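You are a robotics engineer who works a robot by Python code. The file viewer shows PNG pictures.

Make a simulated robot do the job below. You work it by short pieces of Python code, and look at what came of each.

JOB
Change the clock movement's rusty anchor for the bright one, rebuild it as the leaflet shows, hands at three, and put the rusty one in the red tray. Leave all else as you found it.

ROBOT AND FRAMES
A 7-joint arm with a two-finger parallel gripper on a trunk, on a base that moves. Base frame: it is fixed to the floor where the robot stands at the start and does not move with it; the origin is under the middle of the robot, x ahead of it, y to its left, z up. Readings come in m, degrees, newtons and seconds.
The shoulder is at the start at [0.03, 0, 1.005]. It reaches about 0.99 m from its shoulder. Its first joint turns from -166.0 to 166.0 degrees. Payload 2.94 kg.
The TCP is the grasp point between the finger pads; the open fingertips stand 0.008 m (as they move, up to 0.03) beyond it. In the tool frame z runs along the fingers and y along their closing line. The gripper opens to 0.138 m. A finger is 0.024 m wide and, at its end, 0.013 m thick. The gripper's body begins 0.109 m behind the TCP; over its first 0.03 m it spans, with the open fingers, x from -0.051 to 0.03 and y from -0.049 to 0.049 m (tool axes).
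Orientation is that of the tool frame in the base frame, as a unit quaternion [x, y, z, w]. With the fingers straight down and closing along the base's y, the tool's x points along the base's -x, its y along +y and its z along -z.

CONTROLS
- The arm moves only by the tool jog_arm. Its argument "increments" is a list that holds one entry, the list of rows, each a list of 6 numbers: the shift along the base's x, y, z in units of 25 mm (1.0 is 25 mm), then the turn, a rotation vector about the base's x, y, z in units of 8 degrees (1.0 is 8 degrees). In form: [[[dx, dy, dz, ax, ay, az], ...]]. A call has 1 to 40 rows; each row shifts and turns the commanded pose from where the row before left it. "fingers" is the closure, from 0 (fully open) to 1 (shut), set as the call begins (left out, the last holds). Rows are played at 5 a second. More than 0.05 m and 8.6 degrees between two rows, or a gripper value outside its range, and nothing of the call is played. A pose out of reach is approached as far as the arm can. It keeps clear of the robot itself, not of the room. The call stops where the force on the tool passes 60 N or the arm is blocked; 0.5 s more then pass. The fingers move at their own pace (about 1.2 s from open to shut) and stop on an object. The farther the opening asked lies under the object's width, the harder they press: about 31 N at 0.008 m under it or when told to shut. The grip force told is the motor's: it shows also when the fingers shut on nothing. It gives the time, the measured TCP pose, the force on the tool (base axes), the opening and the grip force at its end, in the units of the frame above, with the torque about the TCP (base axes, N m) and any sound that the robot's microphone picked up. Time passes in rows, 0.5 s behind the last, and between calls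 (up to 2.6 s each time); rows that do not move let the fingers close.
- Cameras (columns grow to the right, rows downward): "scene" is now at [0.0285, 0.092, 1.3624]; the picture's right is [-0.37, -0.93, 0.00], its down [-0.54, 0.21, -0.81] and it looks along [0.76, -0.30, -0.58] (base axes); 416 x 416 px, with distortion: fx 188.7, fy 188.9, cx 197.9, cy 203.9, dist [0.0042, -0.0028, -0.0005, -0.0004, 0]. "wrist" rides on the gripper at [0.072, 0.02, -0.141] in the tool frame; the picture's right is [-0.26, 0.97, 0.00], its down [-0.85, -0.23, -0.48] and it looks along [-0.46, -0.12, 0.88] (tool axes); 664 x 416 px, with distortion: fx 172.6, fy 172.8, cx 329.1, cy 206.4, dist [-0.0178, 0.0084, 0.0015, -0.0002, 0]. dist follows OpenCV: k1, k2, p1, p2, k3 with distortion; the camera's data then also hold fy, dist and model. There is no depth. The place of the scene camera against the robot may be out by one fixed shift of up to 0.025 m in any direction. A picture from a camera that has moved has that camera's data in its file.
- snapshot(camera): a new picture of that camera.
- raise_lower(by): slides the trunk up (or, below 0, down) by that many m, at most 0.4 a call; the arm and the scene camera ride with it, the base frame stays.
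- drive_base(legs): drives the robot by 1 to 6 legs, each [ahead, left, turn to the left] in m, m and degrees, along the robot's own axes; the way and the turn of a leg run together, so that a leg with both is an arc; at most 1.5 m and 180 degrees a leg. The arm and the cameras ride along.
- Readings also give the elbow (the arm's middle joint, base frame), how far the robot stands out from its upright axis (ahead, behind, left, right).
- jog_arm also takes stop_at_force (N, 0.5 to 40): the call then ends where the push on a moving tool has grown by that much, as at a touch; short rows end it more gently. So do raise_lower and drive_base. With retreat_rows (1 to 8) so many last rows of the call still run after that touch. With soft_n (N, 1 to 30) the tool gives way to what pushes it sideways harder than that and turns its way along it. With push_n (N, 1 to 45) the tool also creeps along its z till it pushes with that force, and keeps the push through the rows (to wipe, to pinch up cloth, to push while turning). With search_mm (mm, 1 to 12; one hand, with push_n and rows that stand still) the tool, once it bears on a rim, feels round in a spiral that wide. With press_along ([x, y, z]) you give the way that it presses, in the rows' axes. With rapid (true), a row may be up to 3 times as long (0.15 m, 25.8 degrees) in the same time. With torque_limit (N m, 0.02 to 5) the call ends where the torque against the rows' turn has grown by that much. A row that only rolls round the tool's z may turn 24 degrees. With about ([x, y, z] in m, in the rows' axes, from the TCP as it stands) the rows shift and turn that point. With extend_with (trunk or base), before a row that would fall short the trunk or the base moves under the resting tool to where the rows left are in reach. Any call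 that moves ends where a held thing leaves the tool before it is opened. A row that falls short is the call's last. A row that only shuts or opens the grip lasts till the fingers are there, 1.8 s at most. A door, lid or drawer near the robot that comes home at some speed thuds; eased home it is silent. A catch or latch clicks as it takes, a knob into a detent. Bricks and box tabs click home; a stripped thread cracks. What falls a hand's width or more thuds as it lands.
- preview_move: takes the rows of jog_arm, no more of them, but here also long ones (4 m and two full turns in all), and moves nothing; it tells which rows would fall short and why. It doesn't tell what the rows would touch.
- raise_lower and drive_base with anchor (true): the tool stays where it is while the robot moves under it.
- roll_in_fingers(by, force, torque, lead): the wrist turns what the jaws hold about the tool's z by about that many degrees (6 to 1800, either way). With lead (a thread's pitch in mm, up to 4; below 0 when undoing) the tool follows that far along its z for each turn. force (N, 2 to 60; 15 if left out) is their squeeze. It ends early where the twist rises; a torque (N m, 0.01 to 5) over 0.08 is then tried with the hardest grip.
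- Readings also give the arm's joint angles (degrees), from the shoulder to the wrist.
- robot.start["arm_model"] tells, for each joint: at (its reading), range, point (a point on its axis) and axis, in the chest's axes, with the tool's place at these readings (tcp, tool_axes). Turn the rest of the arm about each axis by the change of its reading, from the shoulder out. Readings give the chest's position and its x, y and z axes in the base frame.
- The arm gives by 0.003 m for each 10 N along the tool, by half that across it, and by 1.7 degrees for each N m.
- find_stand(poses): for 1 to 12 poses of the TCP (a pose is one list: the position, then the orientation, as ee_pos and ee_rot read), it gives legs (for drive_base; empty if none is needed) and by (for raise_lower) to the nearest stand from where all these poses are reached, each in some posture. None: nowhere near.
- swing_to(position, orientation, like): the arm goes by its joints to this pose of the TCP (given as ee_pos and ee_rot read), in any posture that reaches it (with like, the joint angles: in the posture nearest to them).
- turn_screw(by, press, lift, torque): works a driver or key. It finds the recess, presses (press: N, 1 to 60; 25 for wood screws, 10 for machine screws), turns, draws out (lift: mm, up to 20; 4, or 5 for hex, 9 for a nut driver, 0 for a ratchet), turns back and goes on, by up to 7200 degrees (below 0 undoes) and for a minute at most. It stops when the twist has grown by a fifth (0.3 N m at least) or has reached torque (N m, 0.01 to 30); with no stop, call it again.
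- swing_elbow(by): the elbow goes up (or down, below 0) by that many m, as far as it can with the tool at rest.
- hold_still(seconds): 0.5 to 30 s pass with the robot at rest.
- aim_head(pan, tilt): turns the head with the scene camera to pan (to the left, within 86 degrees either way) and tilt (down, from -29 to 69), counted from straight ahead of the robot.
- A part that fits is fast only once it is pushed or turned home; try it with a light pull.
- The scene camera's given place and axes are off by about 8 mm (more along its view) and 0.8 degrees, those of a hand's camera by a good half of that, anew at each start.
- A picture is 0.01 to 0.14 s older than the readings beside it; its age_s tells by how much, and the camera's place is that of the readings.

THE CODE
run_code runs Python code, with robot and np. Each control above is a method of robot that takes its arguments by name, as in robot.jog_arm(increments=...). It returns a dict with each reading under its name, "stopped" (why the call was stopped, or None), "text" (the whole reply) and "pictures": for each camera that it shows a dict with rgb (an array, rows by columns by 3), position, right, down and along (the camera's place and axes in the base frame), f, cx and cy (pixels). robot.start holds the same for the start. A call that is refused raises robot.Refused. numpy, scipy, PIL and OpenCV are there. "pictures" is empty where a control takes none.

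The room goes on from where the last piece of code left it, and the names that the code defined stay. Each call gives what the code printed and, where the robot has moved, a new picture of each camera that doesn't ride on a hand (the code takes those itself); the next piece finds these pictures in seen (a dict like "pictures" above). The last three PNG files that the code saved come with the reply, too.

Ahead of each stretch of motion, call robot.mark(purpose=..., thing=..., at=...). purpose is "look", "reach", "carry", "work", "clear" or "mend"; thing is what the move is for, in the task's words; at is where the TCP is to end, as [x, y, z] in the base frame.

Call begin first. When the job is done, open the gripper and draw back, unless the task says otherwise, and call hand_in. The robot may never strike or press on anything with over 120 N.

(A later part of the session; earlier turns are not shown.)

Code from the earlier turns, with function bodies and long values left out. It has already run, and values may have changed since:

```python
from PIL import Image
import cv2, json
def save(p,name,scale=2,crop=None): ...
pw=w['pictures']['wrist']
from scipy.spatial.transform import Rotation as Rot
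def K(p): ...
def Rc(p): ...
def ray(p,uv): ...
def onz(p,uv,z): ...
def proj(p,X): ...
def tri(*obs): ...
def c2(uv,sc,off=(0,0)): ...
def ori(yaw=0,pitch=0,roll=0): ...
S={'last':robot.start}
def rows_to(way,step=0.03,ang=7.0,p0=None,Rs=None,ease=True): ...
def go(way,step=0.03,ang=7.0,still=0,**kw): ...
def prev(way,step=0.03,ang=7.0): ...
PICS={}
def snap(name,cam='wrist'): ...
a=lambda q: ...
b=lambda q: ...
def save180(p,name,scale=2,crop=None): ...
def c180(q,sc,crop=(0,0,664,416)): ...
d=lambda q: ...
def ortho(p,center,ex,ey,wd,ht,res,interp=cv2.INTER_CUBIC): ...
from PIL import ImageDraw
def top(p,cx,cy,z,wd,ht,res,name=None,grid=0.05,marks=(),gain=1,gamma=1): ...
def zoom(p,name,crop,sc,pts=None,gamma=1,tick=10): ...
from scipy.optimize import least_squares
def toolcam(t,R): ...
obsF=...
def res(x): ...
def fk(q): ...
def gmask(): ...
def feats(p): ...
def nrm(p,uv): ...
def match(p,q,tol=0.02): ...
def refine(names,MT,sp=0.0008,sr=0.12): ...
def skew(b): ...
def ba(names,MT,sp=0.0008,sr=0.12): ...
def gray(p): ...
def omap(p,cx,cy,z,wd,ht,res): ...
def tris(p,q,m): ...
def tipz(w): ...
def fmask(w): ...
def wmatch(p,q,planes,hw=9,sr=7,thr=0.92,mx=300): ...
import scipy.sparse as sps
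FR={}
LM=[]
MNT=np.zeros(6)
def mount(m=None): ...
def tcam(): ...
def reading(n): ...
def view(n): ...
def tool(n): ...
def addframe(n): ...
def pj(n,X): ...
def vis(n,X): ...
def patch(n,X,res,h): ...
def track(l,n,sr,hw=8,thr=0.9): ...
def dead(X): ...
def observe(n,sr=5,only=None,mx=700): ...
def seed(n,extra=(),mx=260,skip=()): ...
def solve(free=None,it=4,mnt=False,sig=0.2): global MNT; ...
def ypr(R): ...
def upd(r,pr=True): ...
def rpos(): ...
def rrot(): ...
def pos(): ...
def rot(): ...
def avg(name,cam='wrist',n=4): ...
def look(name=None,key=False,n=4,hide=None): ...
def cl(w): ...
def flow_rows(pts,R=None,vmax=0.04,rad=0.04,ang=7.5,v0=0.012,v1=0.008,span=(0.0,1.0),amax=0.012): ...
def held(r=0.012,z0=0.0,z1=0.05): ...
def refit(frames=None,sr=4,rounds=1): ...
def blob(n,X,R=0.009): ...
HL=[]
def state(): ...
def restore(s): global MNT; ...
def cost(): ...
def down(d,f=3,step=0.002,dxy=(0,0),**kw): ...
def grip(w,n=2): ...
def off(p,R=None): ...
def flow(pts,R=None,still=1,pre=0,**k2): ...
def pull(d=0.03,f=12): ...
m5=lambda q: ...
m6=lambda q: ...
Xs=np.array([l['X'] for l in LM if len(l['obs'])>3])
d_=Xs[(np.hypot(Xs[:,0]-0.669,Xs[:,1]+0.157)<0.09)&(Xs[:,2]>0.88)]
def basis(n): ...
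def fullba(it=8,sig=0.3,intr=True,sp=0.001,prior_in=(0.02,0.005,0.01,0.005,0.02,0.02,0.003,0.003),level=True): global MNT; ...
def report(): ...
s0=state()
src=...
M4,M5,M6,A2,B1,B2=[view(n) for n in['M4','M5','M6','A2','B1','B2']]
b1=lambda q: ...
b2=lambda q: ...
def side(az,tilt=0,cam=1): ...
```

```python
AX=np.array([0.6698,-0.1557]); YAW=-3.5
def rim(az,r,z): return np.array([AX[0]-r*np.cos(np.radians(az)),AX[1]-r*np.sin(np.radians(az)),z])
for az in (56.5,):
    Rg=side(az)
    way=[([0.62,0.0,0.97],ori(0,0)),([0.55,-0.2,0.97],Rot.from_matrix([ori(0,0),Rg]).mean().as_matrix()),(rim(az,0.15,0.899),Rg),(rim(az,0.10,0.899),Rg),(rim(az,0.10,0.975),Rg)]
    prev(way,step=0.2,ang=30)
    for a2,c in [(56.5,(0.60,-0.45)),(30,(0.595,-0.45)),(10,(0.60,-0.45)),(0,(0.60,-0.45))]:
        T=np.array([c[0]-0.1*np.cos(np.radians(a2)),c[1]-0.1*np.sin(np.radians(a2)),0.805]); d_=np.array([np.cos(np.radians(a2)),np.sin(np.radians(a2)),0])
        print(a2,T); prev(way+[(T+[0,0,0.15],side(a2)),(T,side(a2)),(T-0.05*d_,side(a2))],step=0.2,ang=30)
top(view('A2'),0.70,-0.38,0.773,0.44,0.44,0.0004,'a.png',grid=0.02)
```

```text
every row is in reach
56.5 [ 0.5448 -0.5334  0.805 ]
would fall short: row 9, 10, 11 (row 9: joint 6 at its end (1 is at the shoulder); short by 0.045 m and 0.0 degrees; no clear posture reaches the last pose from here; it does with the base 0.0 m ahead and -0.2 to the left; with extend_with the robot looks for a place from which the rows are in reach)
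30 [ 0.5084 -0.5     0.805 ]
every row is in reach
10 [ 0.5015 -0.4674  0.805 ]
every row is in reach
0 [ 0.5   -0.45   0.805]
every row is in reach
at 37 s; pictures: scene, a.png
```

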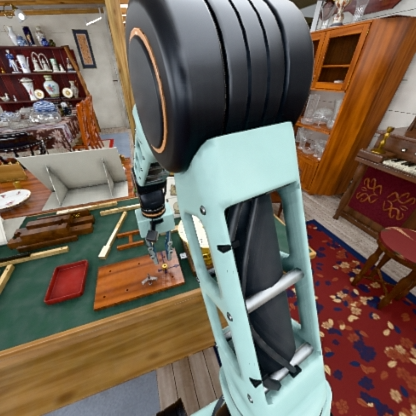

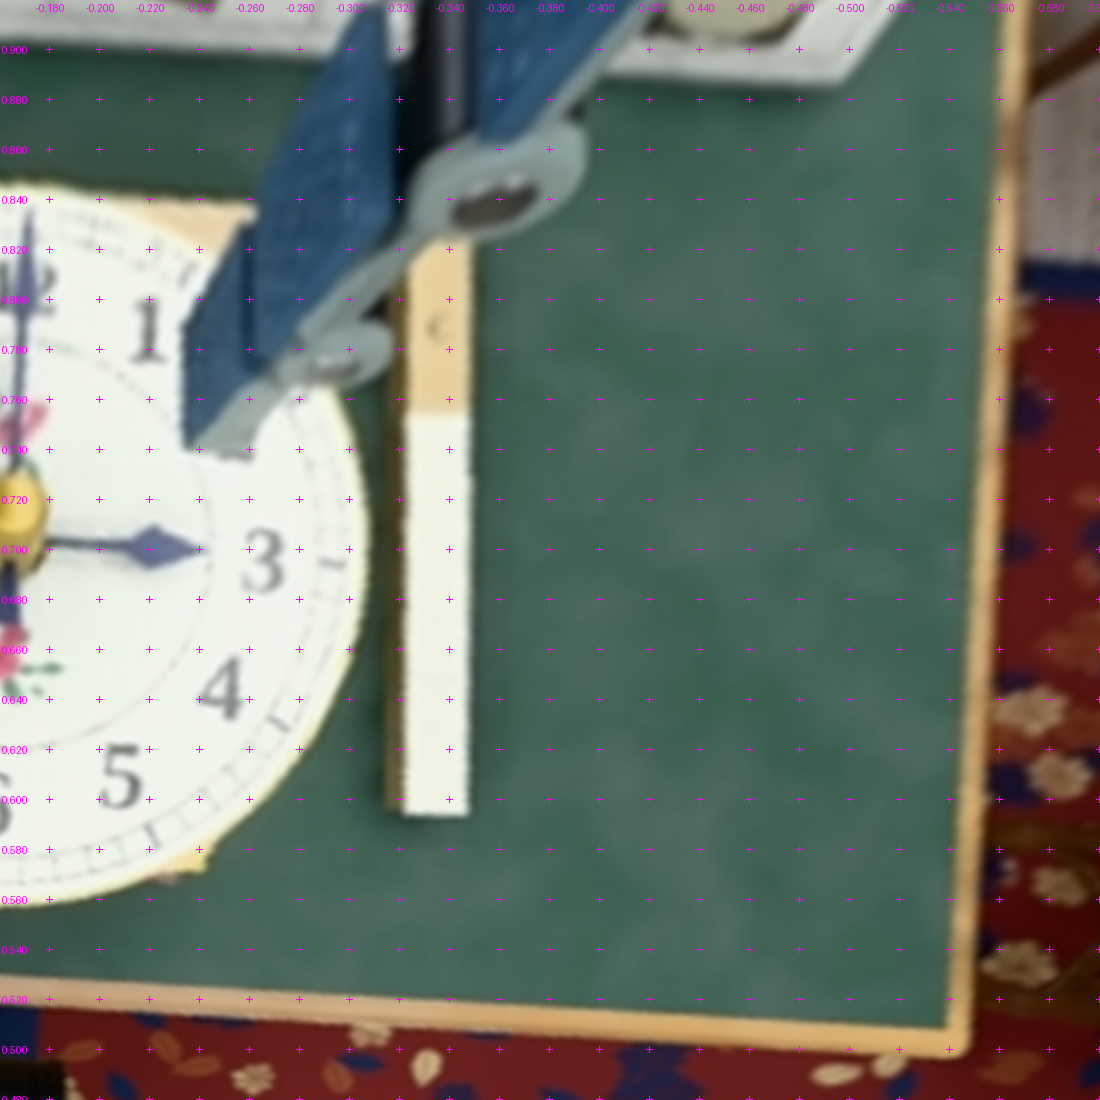

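```python
Rg=side(56.5)
robot.mark(purpose='reach',thing='dial',at=list(rim(56.5,0.10,0.899)))
pts=[[0.62,0.01,0.975],[0.535,-0.17,0.985],rim(56.5,0.19,0.915),rim(56.5,0.145,0.899)]
rows=flow_rows(pts,Rg,rad=0.06,span=(0.15,0.85),ang=8,vmax=0.035)
print(len(rows),robot.preview_move(increments=[rows])['text'])
r=flow(pts,Rg,rad=0.06,span=(0.15,0.85),ang=8,vmax=0.035,fingers=cl(0.018),still=2)
p=avg('D1'); addframe('D1')
save(p,'a.png',2)
```

```text
17 every row is in reach
t 41.0 pos [0.5878, -0.2764, 0.8988] F [-0.5, -0.5, -0.2] T [0.01, 0.0, 0.0] w 0.0183 gf 0.1 stop None ['mean force: [0.15, 0.23, -0.33]', 'joint angles: [65.6, 54.5, 3.0, 95.7, 62.0, 102.6, -62.8]']
at 41 s; pictures: scene, a.png
```

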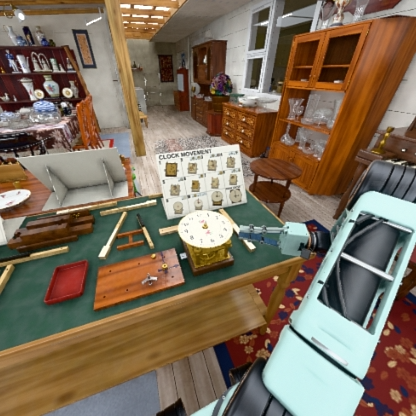

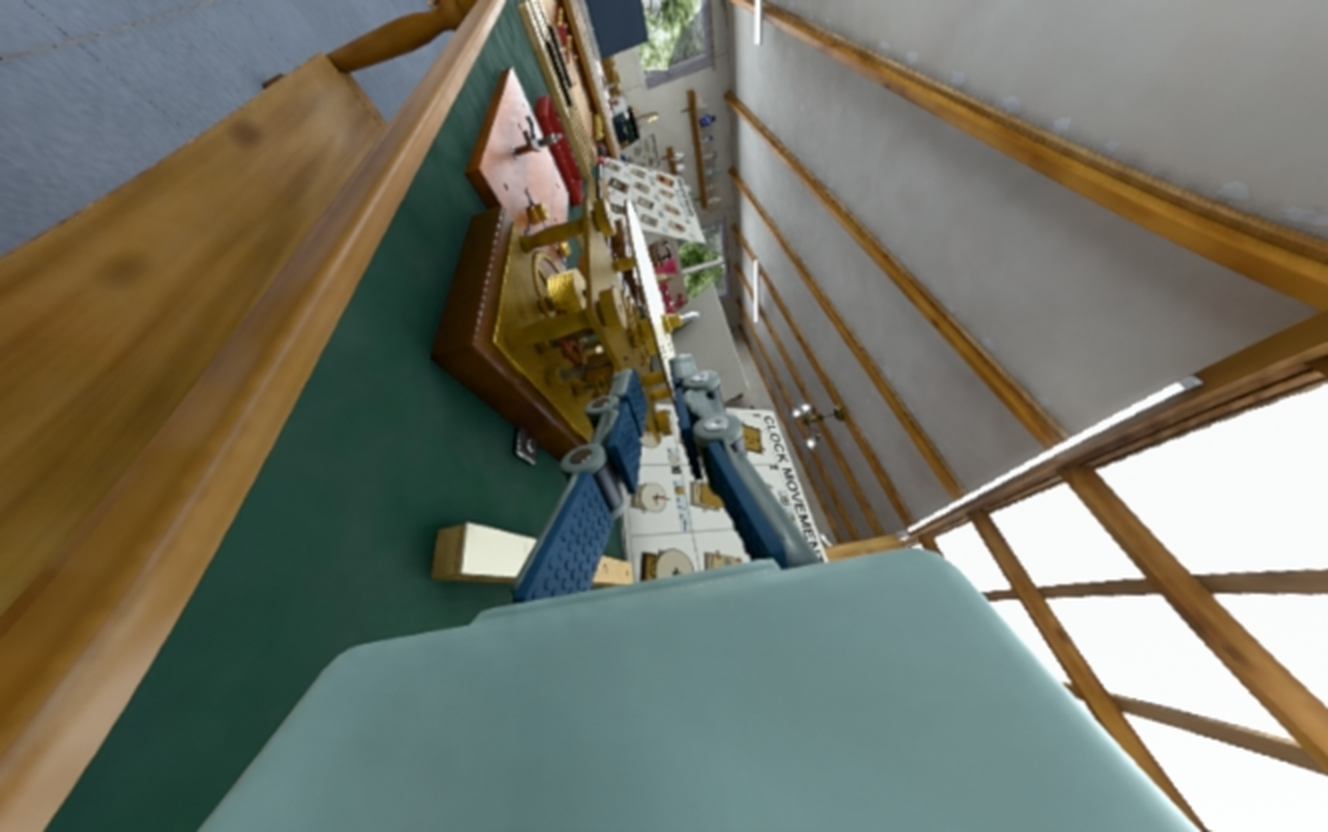

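```python
def virt(p,target,fov=40,size=(1300,900),name=None,pts=(),gamma=1,up=(0,0,1),interp=cv2.INTER_LANCZOS4):
    o=np.array(p['position']); a=np.array(target,float)-o; a/=np.linalg.norm(a); r=np.cross(a,up); r/=np.linalg.norm(r); d=np.cross(a,r)
    f=size[0]/2/np.tan(np.radians(fov/2)); im=ortho(p,o+a,r,d,size[0]/f+1e-9,size[1]/f+1e-9,1/f,interp)
    if gamma!=1: im=(255*(im/255.)**gamma).astype(np.uint8)
    q=dict(position=o,right=r,down=d,along=a,f=f,fy=f,cx=size[0]/2-.5,cy=size[1]/2-.5,dist=np.zeros(5),rgb=im)
    I=Image.fromarray(im); D=ImageDraw.Draw(I)
    if len(pts):
        for u,v in proj(q,np.array(pts)): D.ellipse([u-1.5,v-1.5,u+1.5,v+1.5],fill=(255,0,0))
    if name: I.save(name)
    return q
def circ(c,r,z,n=60): return [[c[0]+r*np.cos(a),c[1]+r*np.sin(a),z] for a in np.linspace(0,2*np.pi,n,endpoint=False)]
def cf(x,y,z):
    c,s=np.cos(np.radians(YAW)),np.sin(np.radians(YAW)); return np.array([AX[0]+c*x-s*y,AX[1]+s*x+c*y,z])
def rect(hx,hy,z,n=12): return [cf(hx*a,hy*s,z) for a in np.linspace(-1,1,n) for s in(-1,1)]+[cf(hx*s,hy*a,z) for a in np.linspace(-1,1,n) for s in(-1,1)]
print(tool('D1')[0],np.round(Rot.from_matrix(tool('D1')[1]@Rg.T).as_rotvec(degrees=True),2))
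q=virt(view('D1'),[0.635,-0.19,0.865],55,(1500,1100),'a.png',pts=circ(AX,0.095,0.8998,90)+rect(0.085,0.065,0.870)+rect(0.085,0.065,0.808)+[[AX[0],AX[1],0.9315]],gamma=0.8)
```

```text
[ 0.5881 -0.2766  0.8994] [-0.2   0.06 -0.03]
at 41 s; pictures: a.png
```

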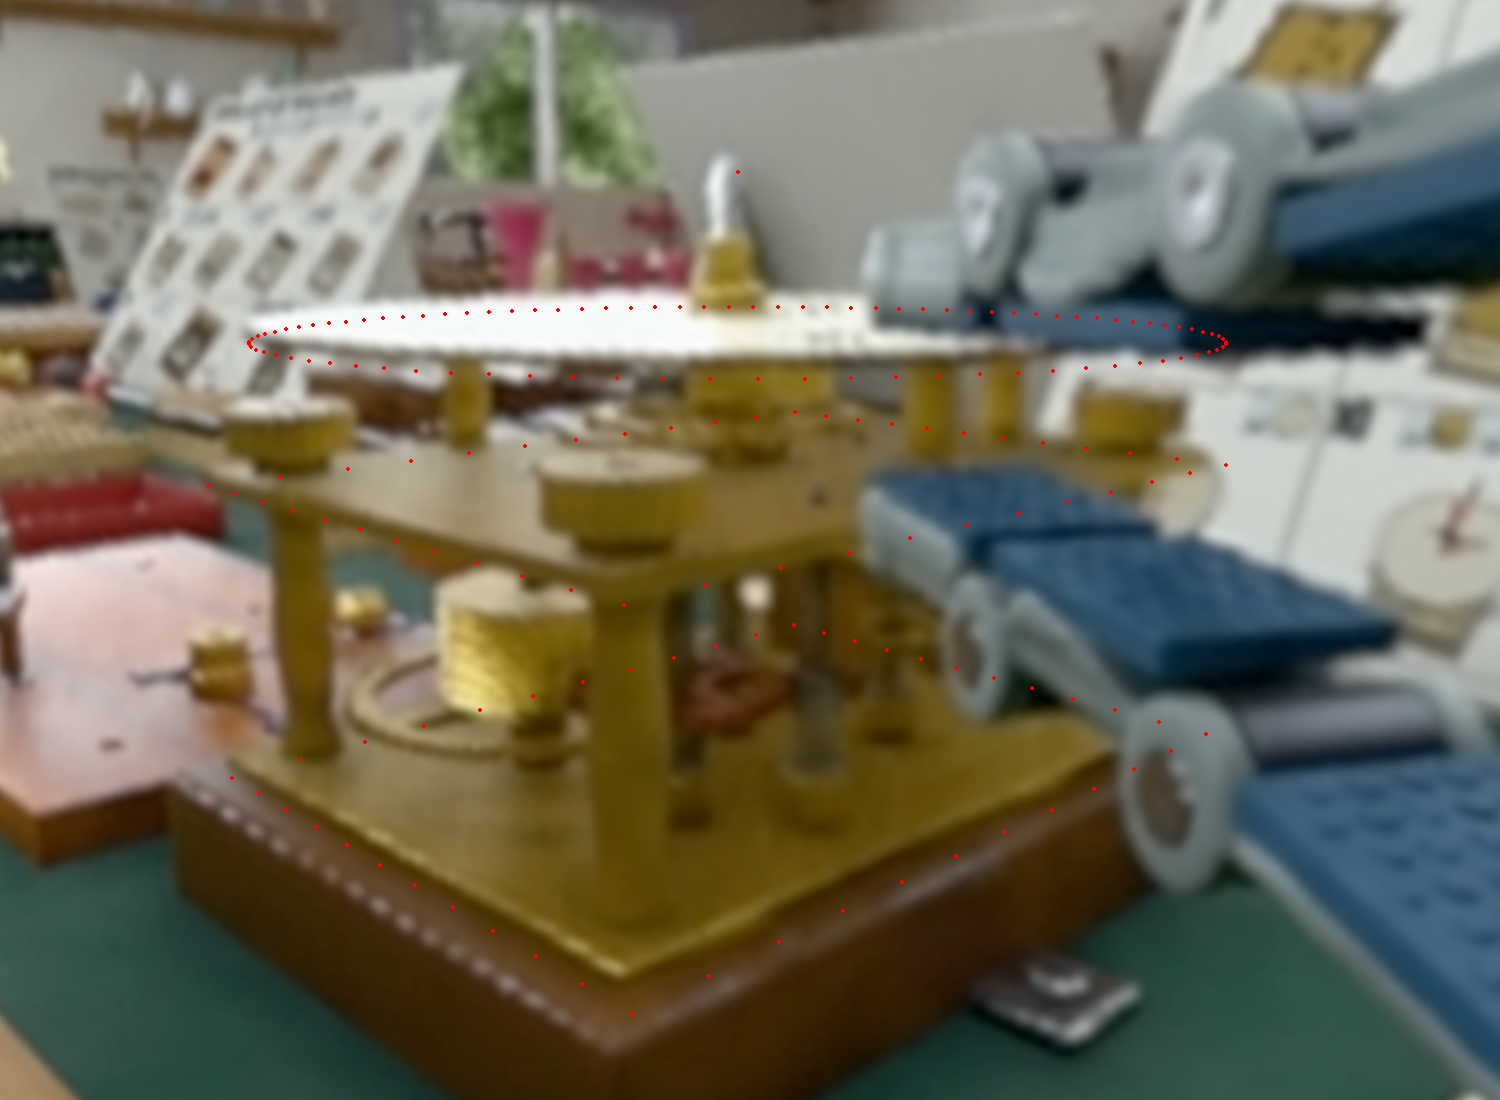

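```python
def fitpose(n,q,pairs,sp=0.004,sr=0.3,sig=0.4):
    f=FR[n]; ds=[ray(q,uv)[1]@f['R'] for X,uv in pairs]; Xs=np.array([X for X,uv in pairs],float); ds=np.array(ds); ds/=ds[:,2:]
    def res(e):
        c=(Xs-f['t']-e[:3])@(Rot.from_rotvec(e[3:]).as_matrix()@f['R'])
        return np.r_[((c/c[:,2:]-ds)[:,:2]*172.6/sig).ravel(),e[:3]/sp,e[3:]/np.radians(sr)]
    o=least_squares(res,np.zeros(6),x_scale=1e-3); e=o.x
    f['t']=f['t']+e[:3]; f['R']=Rot.from_rotvec(e[3:]).as_matrix()@f['R']
    print('shift',e[:3]*1e3,np.degrees(e[3:]),'res px',np.round(o.fun[:-6]*sig,1)); return e
bFR=onz(view('M6'),c2((0,0),1),0.789)
top(view('M5'),0.585,-0.02,0.789,0.08,0.08,0.0001,'b.png',grid=0.01)
qD=q; pairs=[(cf(-0.085,-0.065,0.8085),(622,972)),([0.588,-0.0858,0.8089],(226,750)),(cf(-0.085,-0.065,0.870),(618,570)),([0.6693,-0.1556,0.9315],(724,155)),(HL[5]['X'],(110,744)),([0.6007,-0.0997,0.8823],(290,404))]
fitpose('D1',q,pairs)
print(tool('D1')[0],np.round(Rot.from_matrix(tool('D1')[1]@Rg.T).as_rotvec(degrees=True),2))
q=virt(view('D1'),[0.635,-0.19,0.865],55,(1500,1100),'a.png',pts=circ(AX,0.095,0.8998,90)+rect(0.085,0.065,0.870)+rect(0.085,0.065,0.808)+[[AX[0],AX[1],0.9315]],gamma=0.8)
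```

```text
shift [-2.7034 -3.7902 -3.5995] [ 0.0007  0.0337 -0.1731] res px [ 0.1  0.2 -0.2 -0.  -0.2 -0.4  0.3  0.3  0.1 -0.1 -0.1  0.1]
[ 0.5857 -0.2808  0.8957] [-0.2   0.09 -0.2 ]
at 41 s; pictures: b.png, a.png
```

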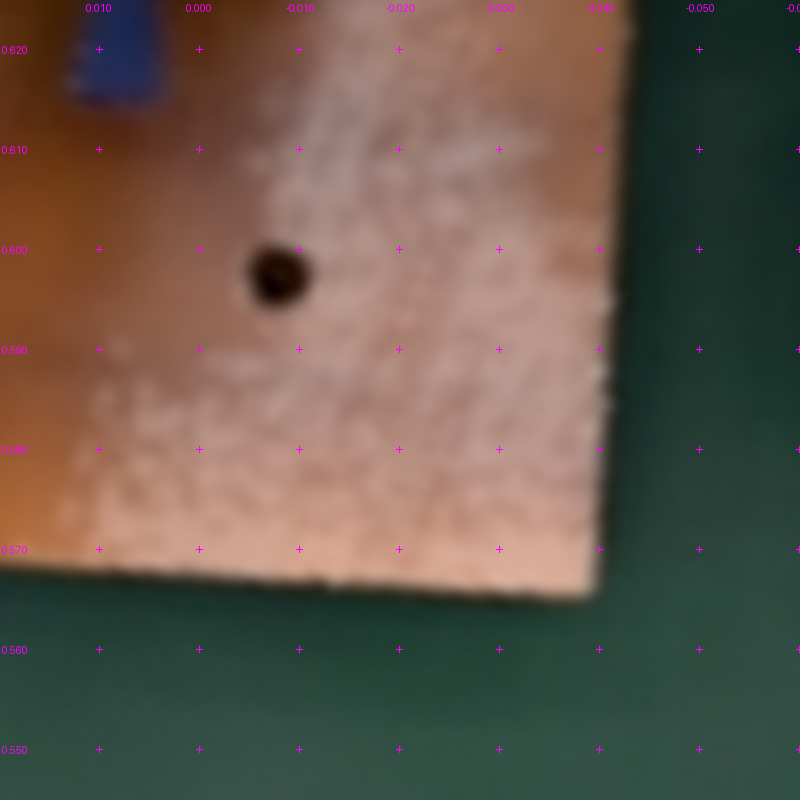

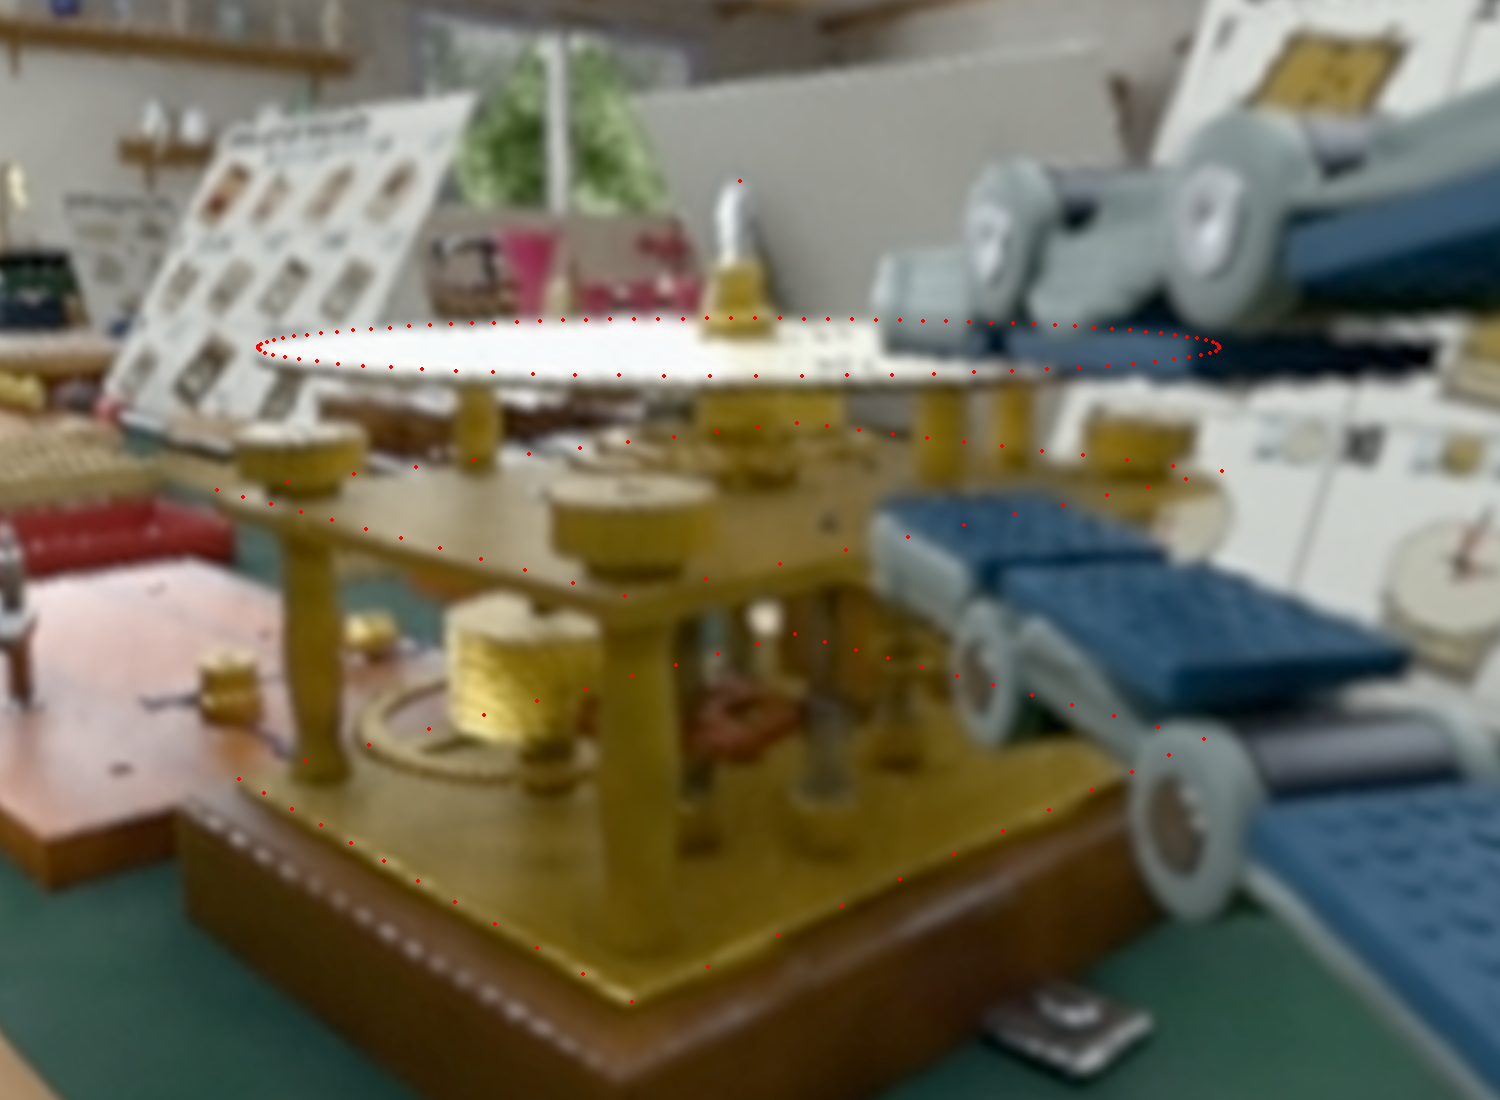

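```python
def addlm(obs):
    """obs: list of (frame name, camera dict, uv)"""
    ob={}
    for n,c_,uv in obs:
        d=ray(c_,uv)[1]@FR[n]['R']; ob[n]=d/d[2]
    X=tri(*[(c_,uv) for n,c_,uv in obs])[0]; l=dict(ref=obs[0][0],X=X,z0=X[2],obs=ob,off=True); LM.append(l); return l
qv=q
g=lambda uv:('D1',qv,(uv[0]+10,uv[1]+26))   # same picks in the re-aimed view
uvD=lambda uv:proj(qv,qv['position']+ray(qD,uv)[1]@Rot.from_rotvec(np.radians([0.0007,0.0337,-0.1731])).as_matrix().T)[0]
g=lambda uv:('D1',qv,uvD(uv))
print(uvD((622,972)),uvD((724,155)))
K1=[addlm([('M5',)+m5((388,1131)),('B1',)+b1((820,1477)),('M6',)+m6((311,1082)),g((226,750))]),
    addlm([('M5',)+m5((953,1004)),('M6',)+m6((785,972)),g((622,972))]),
    addlm([('M5',)+m5((1125,22)),('M6',)+m6((790,301)),g((724,155))]),
    addlm([('M5',)+m5((744,836)),('M6',)+m6((546,880)),g((290,404))])]
bc=np.array([0.5650,-0.0395,0.789]); K1.append(addlm([('M5',view('M5'),proj(view('M5'),bc)[0]),('B1',view('B1'),proj(view('B1'),bc)[0]),g((40,822))]))
d=ray(qv,uvD((110,744)))[1]@FR['D1']['R']; HL[5]['obs']['D1']=d/d[2]
PAD=[0.0083,0.029]
src=src.replace("0.0083 if w>0.1 else 0.029]","(0.0083 if w>0.1 else 0.029)+m[2]+0.0019]")
exec(src[src.index('def solve'):])
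for k in range(4): refit()
report()
for n in ['A1','A5','M2','B2','M5','D1']: print(n,tool(n)[0],np.round((tool(n)[0]-FR[n]['t0'])*1e3,1),np.round(Rot.from_matrix(tool(n)[1]@FR[n]['R0'].T).as_rotvec(degrees=True),2))
for l in K1: print(l['X'],list(l['obs']))
```

```text
[630.3411 999.5789] [734.5535 182.4978]
refit (0.05135620475616845, 7500) mount [-0.86  1.18 -1.58] [ 0.07 -0.03  0.31] sd [0.42 0.36 0.98]
refit (0.051420601950721206, 7494) mount [-0.84  1.18 -0.13] [ 0.08 -0.03  0.29] sd [0.42 0.36 1.13]
refit (0.05142813116823374, 7489) mount [-1.    1.26  1.55] [0.08 0.02 0.32] sd [0.43 0.36 1.29]
refit (0.05138421031845509, 7487) mount [-1.04  1.29  2.25] [0.08 0.03 0.32] sd [0.44 0.36 1.36]
holes [0.7848 0.7849 0.7853 0.7848 0.7852 0.7854]
dial 0.8960174278248813 [ 0.0457 -0.0128]
{'w0': (0.7, 0.2, 0.2), 'w1': (0.6, 0.6, 1.0), 'A1': (-1.5, 0.9, -0.8), 'A2': (0.7, 0.5, 1.2), 'A5': (0.1, -0.3, -0.3), 'B1': (0.1, -0.2, -0.3), 'B2': (-0.5, 0.0, -0.3), 'M2': (0.3, -1.0, -0.6), 'M4': (-0.8, -0.5, 0.6), 'M5': (-0.1, -0.5, -0.3), 'M6': (0.6, -0.3, -1.6)}
A1 [ 0.7572 -0.2153  1.0298] [-1.5  0.9 -0.8] [-0.05 -0.03  0.09]
A5 [ 0.6698 -0.1554  0.9569] [ 0.1 -0.3 -0.3] [0.03 0.14 0.04]
M2 [ 0.6703 -0.1556  0.9451] [ 0.3 -1.  -0.6] [ 0.06 -0.02 -0.05]
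B2 [0.701  0.0344 0.8225] [-0.5  0.  -0.3] [-0.03  0.01 -0.07]
M5 [0.6375 0.0083 0.8287] [-0.1 -0.5 -0.3] [ 0.01 -0.05  0.02]
D1 [ 0.5873 -0.2763  0.8992] [-0.8  0.3 -0.2] [-0.    0.02  0.03]
[ 0.5904 -0.0784  0.8127] ['M5', 'B1', 'D1']
[ 0.5812 -0.2176  0.8037] ['M5', 'M6']
[ 0.6672 -0.1518  0.9309] ['M5']
[ 0.6007 -0.0995  0.8787] ['M5', 'M6']
[ 0.5651 -0.0397  0.7854] ['M5', 'B1']
at 41 s; pictures: none, as the robot has not moved
```

```python
for l in K1: LM[:]=[x for x in LM if x is not l]
HL[5]['obs'].pop('D1',None); FD={'D1':FR.pop('D1')}
src=src.replace("(0.0083 if w>0.1 else 0.029)+m[2]+0.0019]","0.0083 if w>0.1 else 0.029]")
exec(src[src.index('def solve'):])
dz=MNT[2]+0.0019; MNT[2]-=dz
for n in FR: FR[n]['t']=FR[n]['t']+[0,0,dz]
for l in LM: l['X']=l['X']+[0,0,dz]
S.pop('est',None); refit(); refit(); report()
FR['D1']=FD['D1']; addframe('D1')
pairs[4]=(HL[5]['X'],(110,744)); pairs.append((bc,(40,822)))
e=fitpose('D1',qD,pairs); tD,RD=tool('D1'); OFFD=tD-FR['D1']['t0']; print(tD,OFFD)
FD['D1']=FR.pop('D1')
```

```text
refit (0.051442126861651796, 7478) mount [-0.95  1.23 -1.89] [ 0.04 -0.    0.34] sd [0.46 0.36 0.59]
refit (0.05141851721478503, 7478) mount [-0.95  1.23 -1.89] [ 0.04 -0.    0.34] sd [0.46 0.36 0.59]
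holes [0.7887 0.7887 0.789  0.7887 0.789  0.7891]
dial 0.8998114602374883 [0.159 0.004]
{'w0': (0.3, 0.4, 0.2), 'w1': (0.4, 0.7, 1.1), 'A1': (-0.3, 0.6, -0.5), 'A2': (0.6, 0.3, 1.2), 'A5': (-0.0, -0.4, -0.4), 'B1': (0.2, 0.1, -0.4), 'B2': (-0.5, 0.2, -0.4), 'M2': (0.2, -1.1, -0.7), 'M4': (-0.9, -0.3, 0.4), 'M5': (-0.2, -0.2, -0.6), 'M6': (0.5, -0.2, -1.8)}
shift [-2.4683 -4.2758 -3.5949] [ 0.1827  0.1938 -0.0983] res px [ 0.2  0.4 -0.3  0.3 -0.3 -0.4  0.2  0.2 -0.   0.4 -0.3  0.2  0.5 -1.1]
[ 0.5857 -0.2811  0.8956] [-0.0024 -0.0044 -0.0038]
at 41 s; pictures: none, as the robot has not moved
```

```python
def lookD(name):
    avg(name); addframe(name); f=FR.pop(name); f['t']=f['t']+OFFD; FD[name]=f
    tm,Rm=mount(); R=f['R']@Rm.T; S['est']=(f['t']-R@tm,R); print(name,S['est'][0],np.round(Rot.from_matrix(R@Rg.T).as_rotvec(degrees=True),2)); return viewD(name)
def viewD(n):
    p=dict(PICS[n]); f=FD[n]; p['position']=f['t']; p['right'],p['down'],p['along']=f['R'].T; return p
S['est']=(tD,RD)
r=go([(rim(56.5,0.135,0.8986),Rg),(rim(56.5,0.104,0.8986),Rg)],step=0.006,still=1,stop_at_force=4)
p=lookD('D2')
q=virt(p,[0.635,-0.19,0.875],60,(1500,1000),'a.png',pts=circ(AX,0.095,0.8998,90)+rect(0.085,0.065,0.870)+rect(0.085,0.065,0.8085)+[[AX[0],AX[1],0.9315]],gamma=0.8)
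```

```text
t 43.5 pos [0.6156, -0.2382, 0.9029] F [0.3, 0.2, -0.5] T [0.01, -0.02, -0.05] w 0.0183 gf 0.1 stop None ['joint angles: [62.3, 52.5, 5.0, 100.3, 65.1, 98.1, -63.7]']
D2 [ 0.6135 -0.2428  0.8986] [-0.28  0.01 -0.02]
at 44 s; pictures: scene, a.png
```

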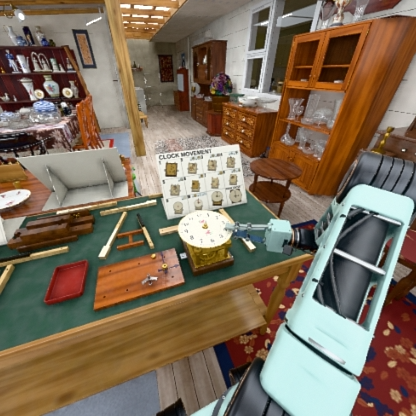

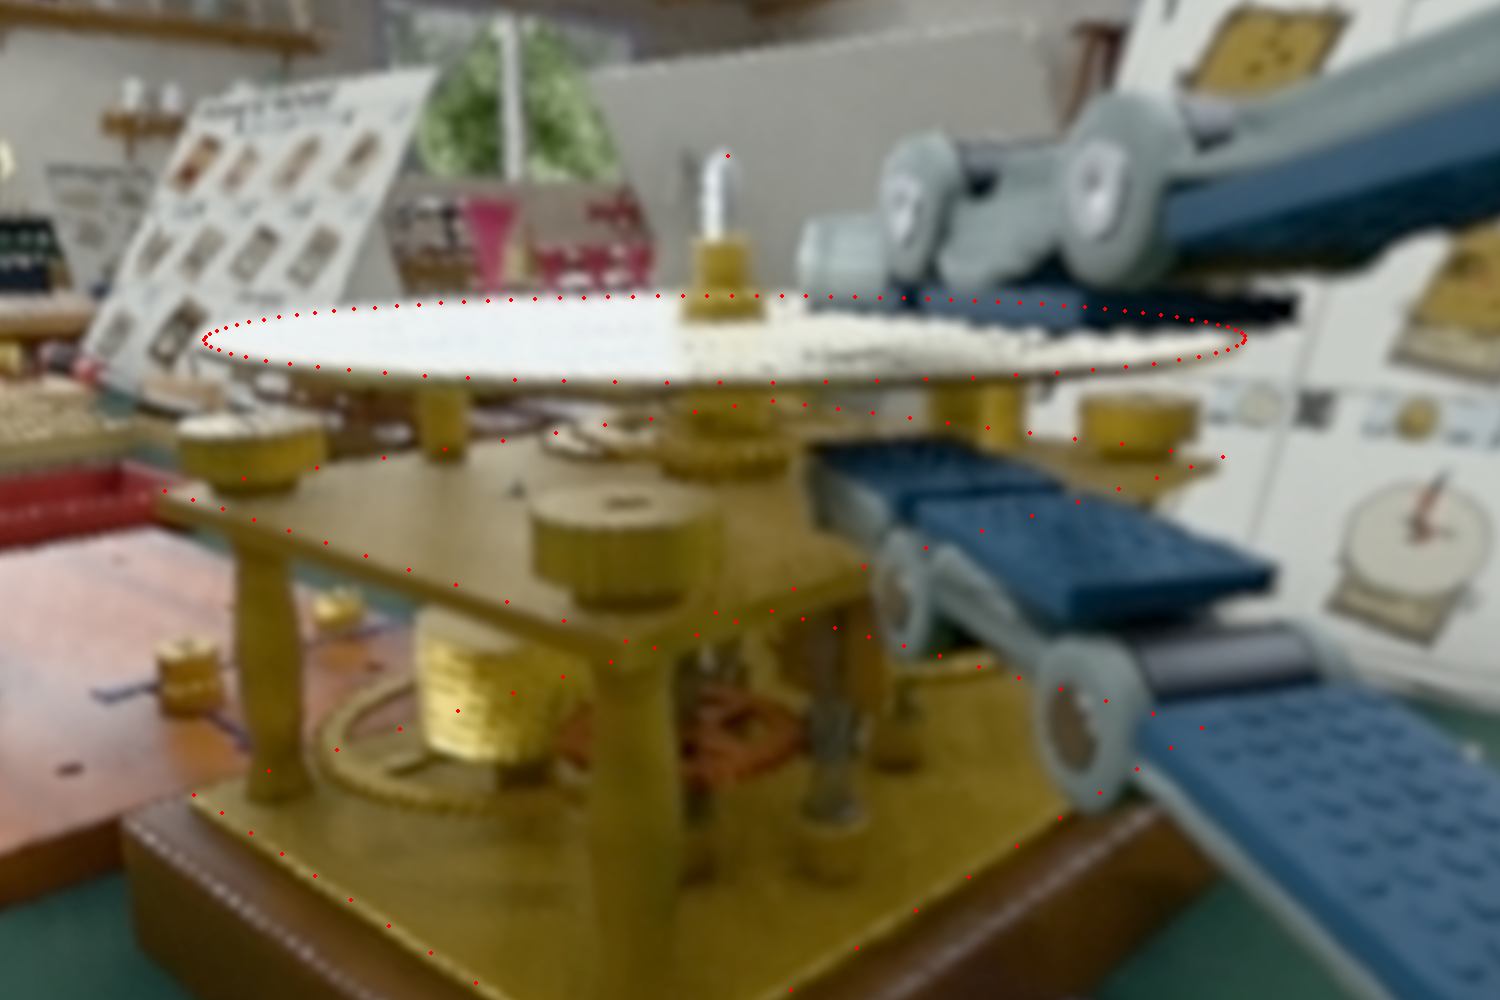

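```python
r=upd(robot.jog_arm(increments=[[[0.]*6]*5],fingers=1.0))
p=lookD('D3')
q=virt(p,[0.635,-0.19,0.875],60,(1500,1000),'a.png',pts=circ(AX,0.095,0.8998,90)+rect(0.085,0.065,0.870)+rect(0.085,0.065,0.8085)+[[AX[0],AX[1],0.9315]],gamma=0.8)
```

```text
t 45.1 pos [0.617, -0.2377, 0.9015] F [-0.8, -0.3, 2.7] T [0.04, -0.06, 0.02] w 0.0021 gf 27.7 stop None ['mean force: [-0.35, 0.08, 2.34]', 'joint angles: [62.4, 52.6, 5.2, 100.1, 65.0, 98.4, -63.8]']
D3 [ 0.6148 -0.2425  0.8989] [-0.11 -0.21  0.24]
at 45 s; pictures: scene, a.png
```

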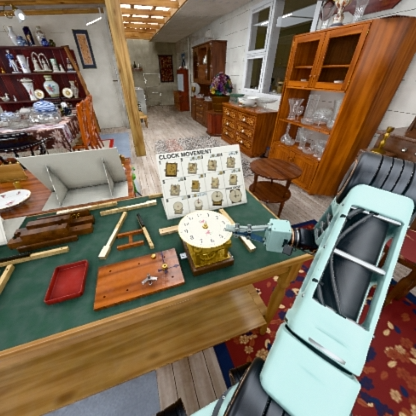

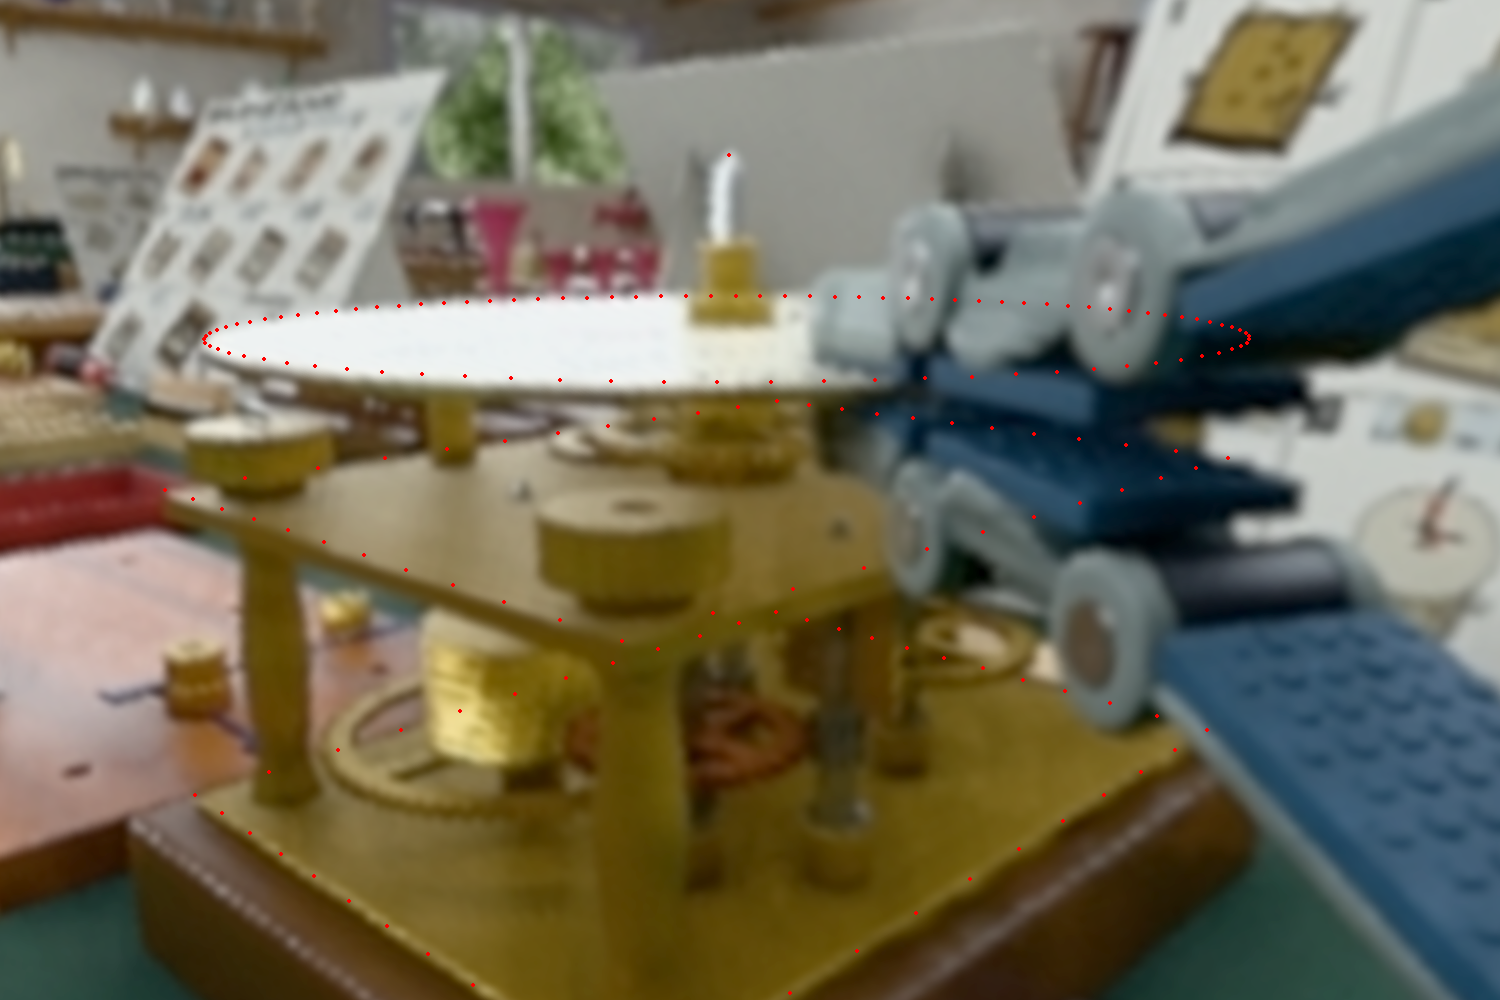

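```python
robot.mark(purpose='work',thing='dial',at=[0.614,-0.243,0.912])
r=upd(robot.jog_arm(increments=[[[0,0,0.06,0,0,0]]*4+[[0,0,0.1,0,0,0]]*3+[[0.]*6]*2],stop_at_force=12))
p=lookD('D4')
q=virt(p,[0.635,-0.19,0.875],60,(1500,1000),'a.png',pts=circ(AX,0.095,0.8998+0.0135,90)+rect(0.085,0.065,0.870),gamma=0.8)
```

```text
t 47.3 pos [0.6183, -0.2379, 0.9159] F [0.2, 0.5, -3.1] T [-0.29, 0.18, 0.02] w 0.0021 gf 27.9 stop None ['mean force: [0.29, 0.26, -3.17]', 'joint angles: [62.4, 50.4, 5.2, 101.0, 65.2, 98.3, -62.5]']
D4 [ 0.6149 -0.2426  0.9122] [-0.62  0.15  0.  ]
at 47 s; pictures: scene, a.png
```

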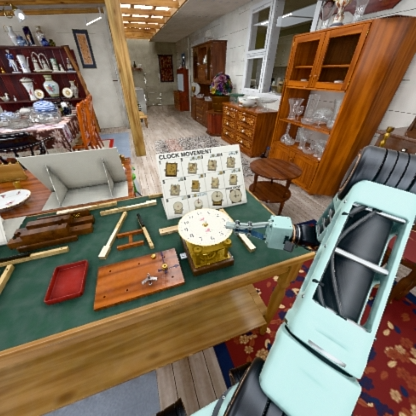

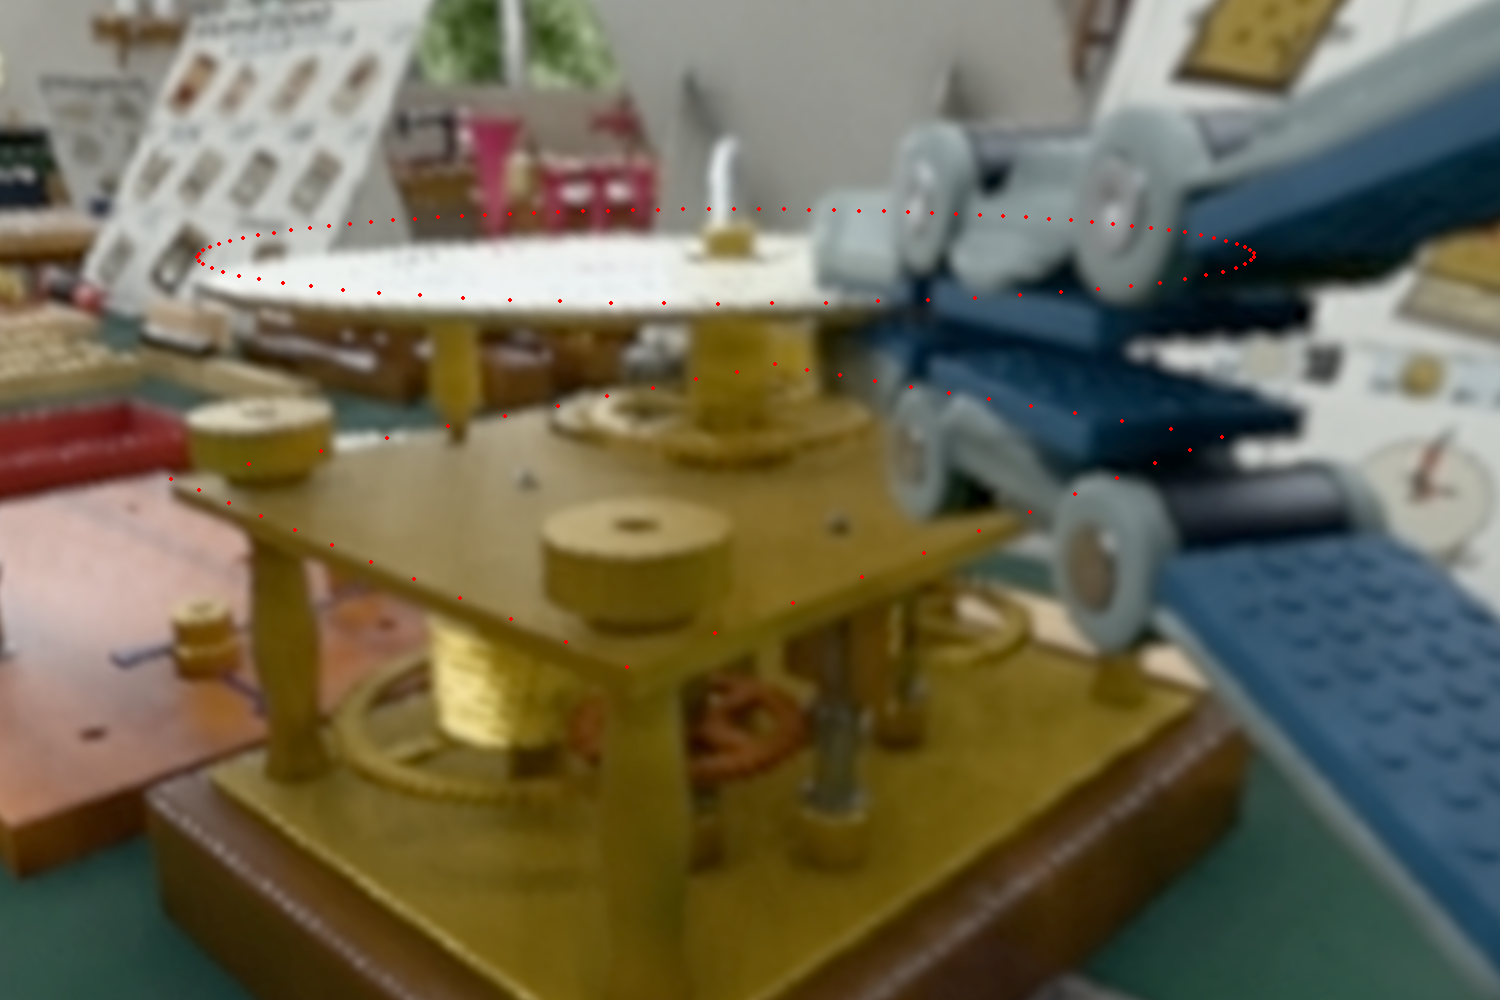

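```python
def flowD(pts,R=None,still=1,pre=0,**k2):
    jk={k:k2.pop(k) for k in list(k2) if k in('fingers','stop_at_force','soft_n','push_n')}
    return upd(robot.jog_arm(increments=[[[0.]*6]*pre+flow_rows(pts,R,**k2)+[[0.]*6]*still],**jk))
p0=pos(); TP=np.array([0.4932,-0.480,0.81])
robot.mark(purpose='carry',thing='dial',at=list(TP))
r=flowD([p0+[0,0,0.034]],side(56.5,-1.0),vmax=0.009,v0=0.004,v1=0.009,amax=0.003,span=(0,0.6),still=0)
p=lookD('D5')
q=virt(p,[0.645,-0.18,0.895],60,(1500,1000),'a.png',pts=circ(AX,0.095,pos()[2]+0.001,90)+rect(0.085,0.065,0.870),gamma=0.8)
```

```text
t 48.7 pos [0.6163, -0.239, 0.9486] F [1.5, -0.3, -3.1] T [-0.27, 0.16, 0.04] w 0.0021 gf 27.5 stop None ['joint angles: [63.1, 47.3, 6.0, 101.7, 66.3, 100.5, -59.6]']
D5 [ 0.614  -0.2429  0.9448] [ 1.03 -0.52 -0.  ]
at 49 s; pictures: scene, a.png
```

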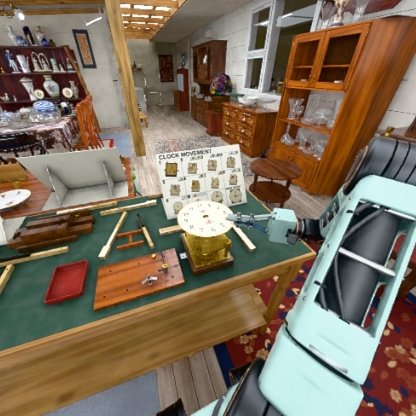

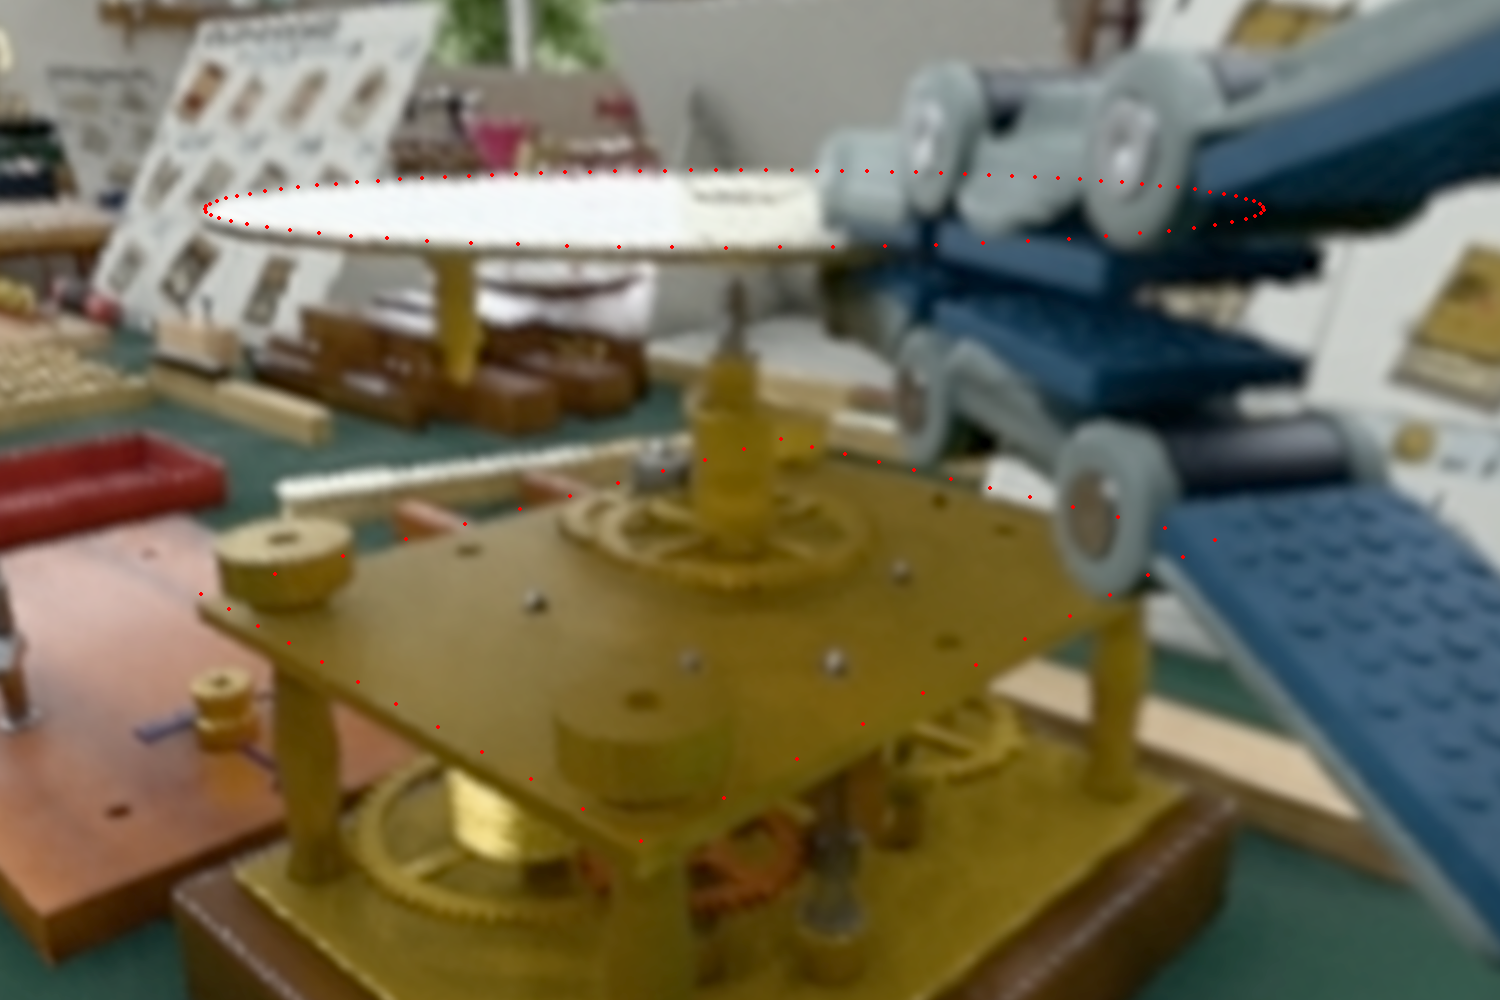

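```python
p0=pos(); Rp=side(20,-1.0)
r=flowD([p0+[-0.003,-0.004,0.034],[0.53,-0.40,0.975],[TP[0],TP[1],0.92],[TP[0],TP[1],0.826]],Rp,rad=0.05,vmax=0.03,v0=0.008,v1=0.005,amax=0.006,span=(0.2,0.75),ang=5,still=1)
p=lookD('D6')
c_=pos()+0.103*Rp[:,2]
q=virt(p,[c_[0],c_[1],0.79],70,(1500,900),'a.png',pts=circ(c_,0.095,pos()[2]+0.001,90)+circ(c_,0.062,0.774,36),gamma=0.8)
```

```text
t 52.5 pos [0.4945, -0.4742, 0.8311] F [-0.8, 0.5, -3.8] T [-0.11, 0.28, 0.03] w 0.0021 gf 27.4 stop None ['joint angles: [88.9, 65.6, 3.5, 88.1, 73.4, 96.1, -63.9]']
D6 [ 0.4928 -0.4779  0.8266] [  0.79  -1.02 -36.51]
at 53 s; pictures: scene, a.png
```

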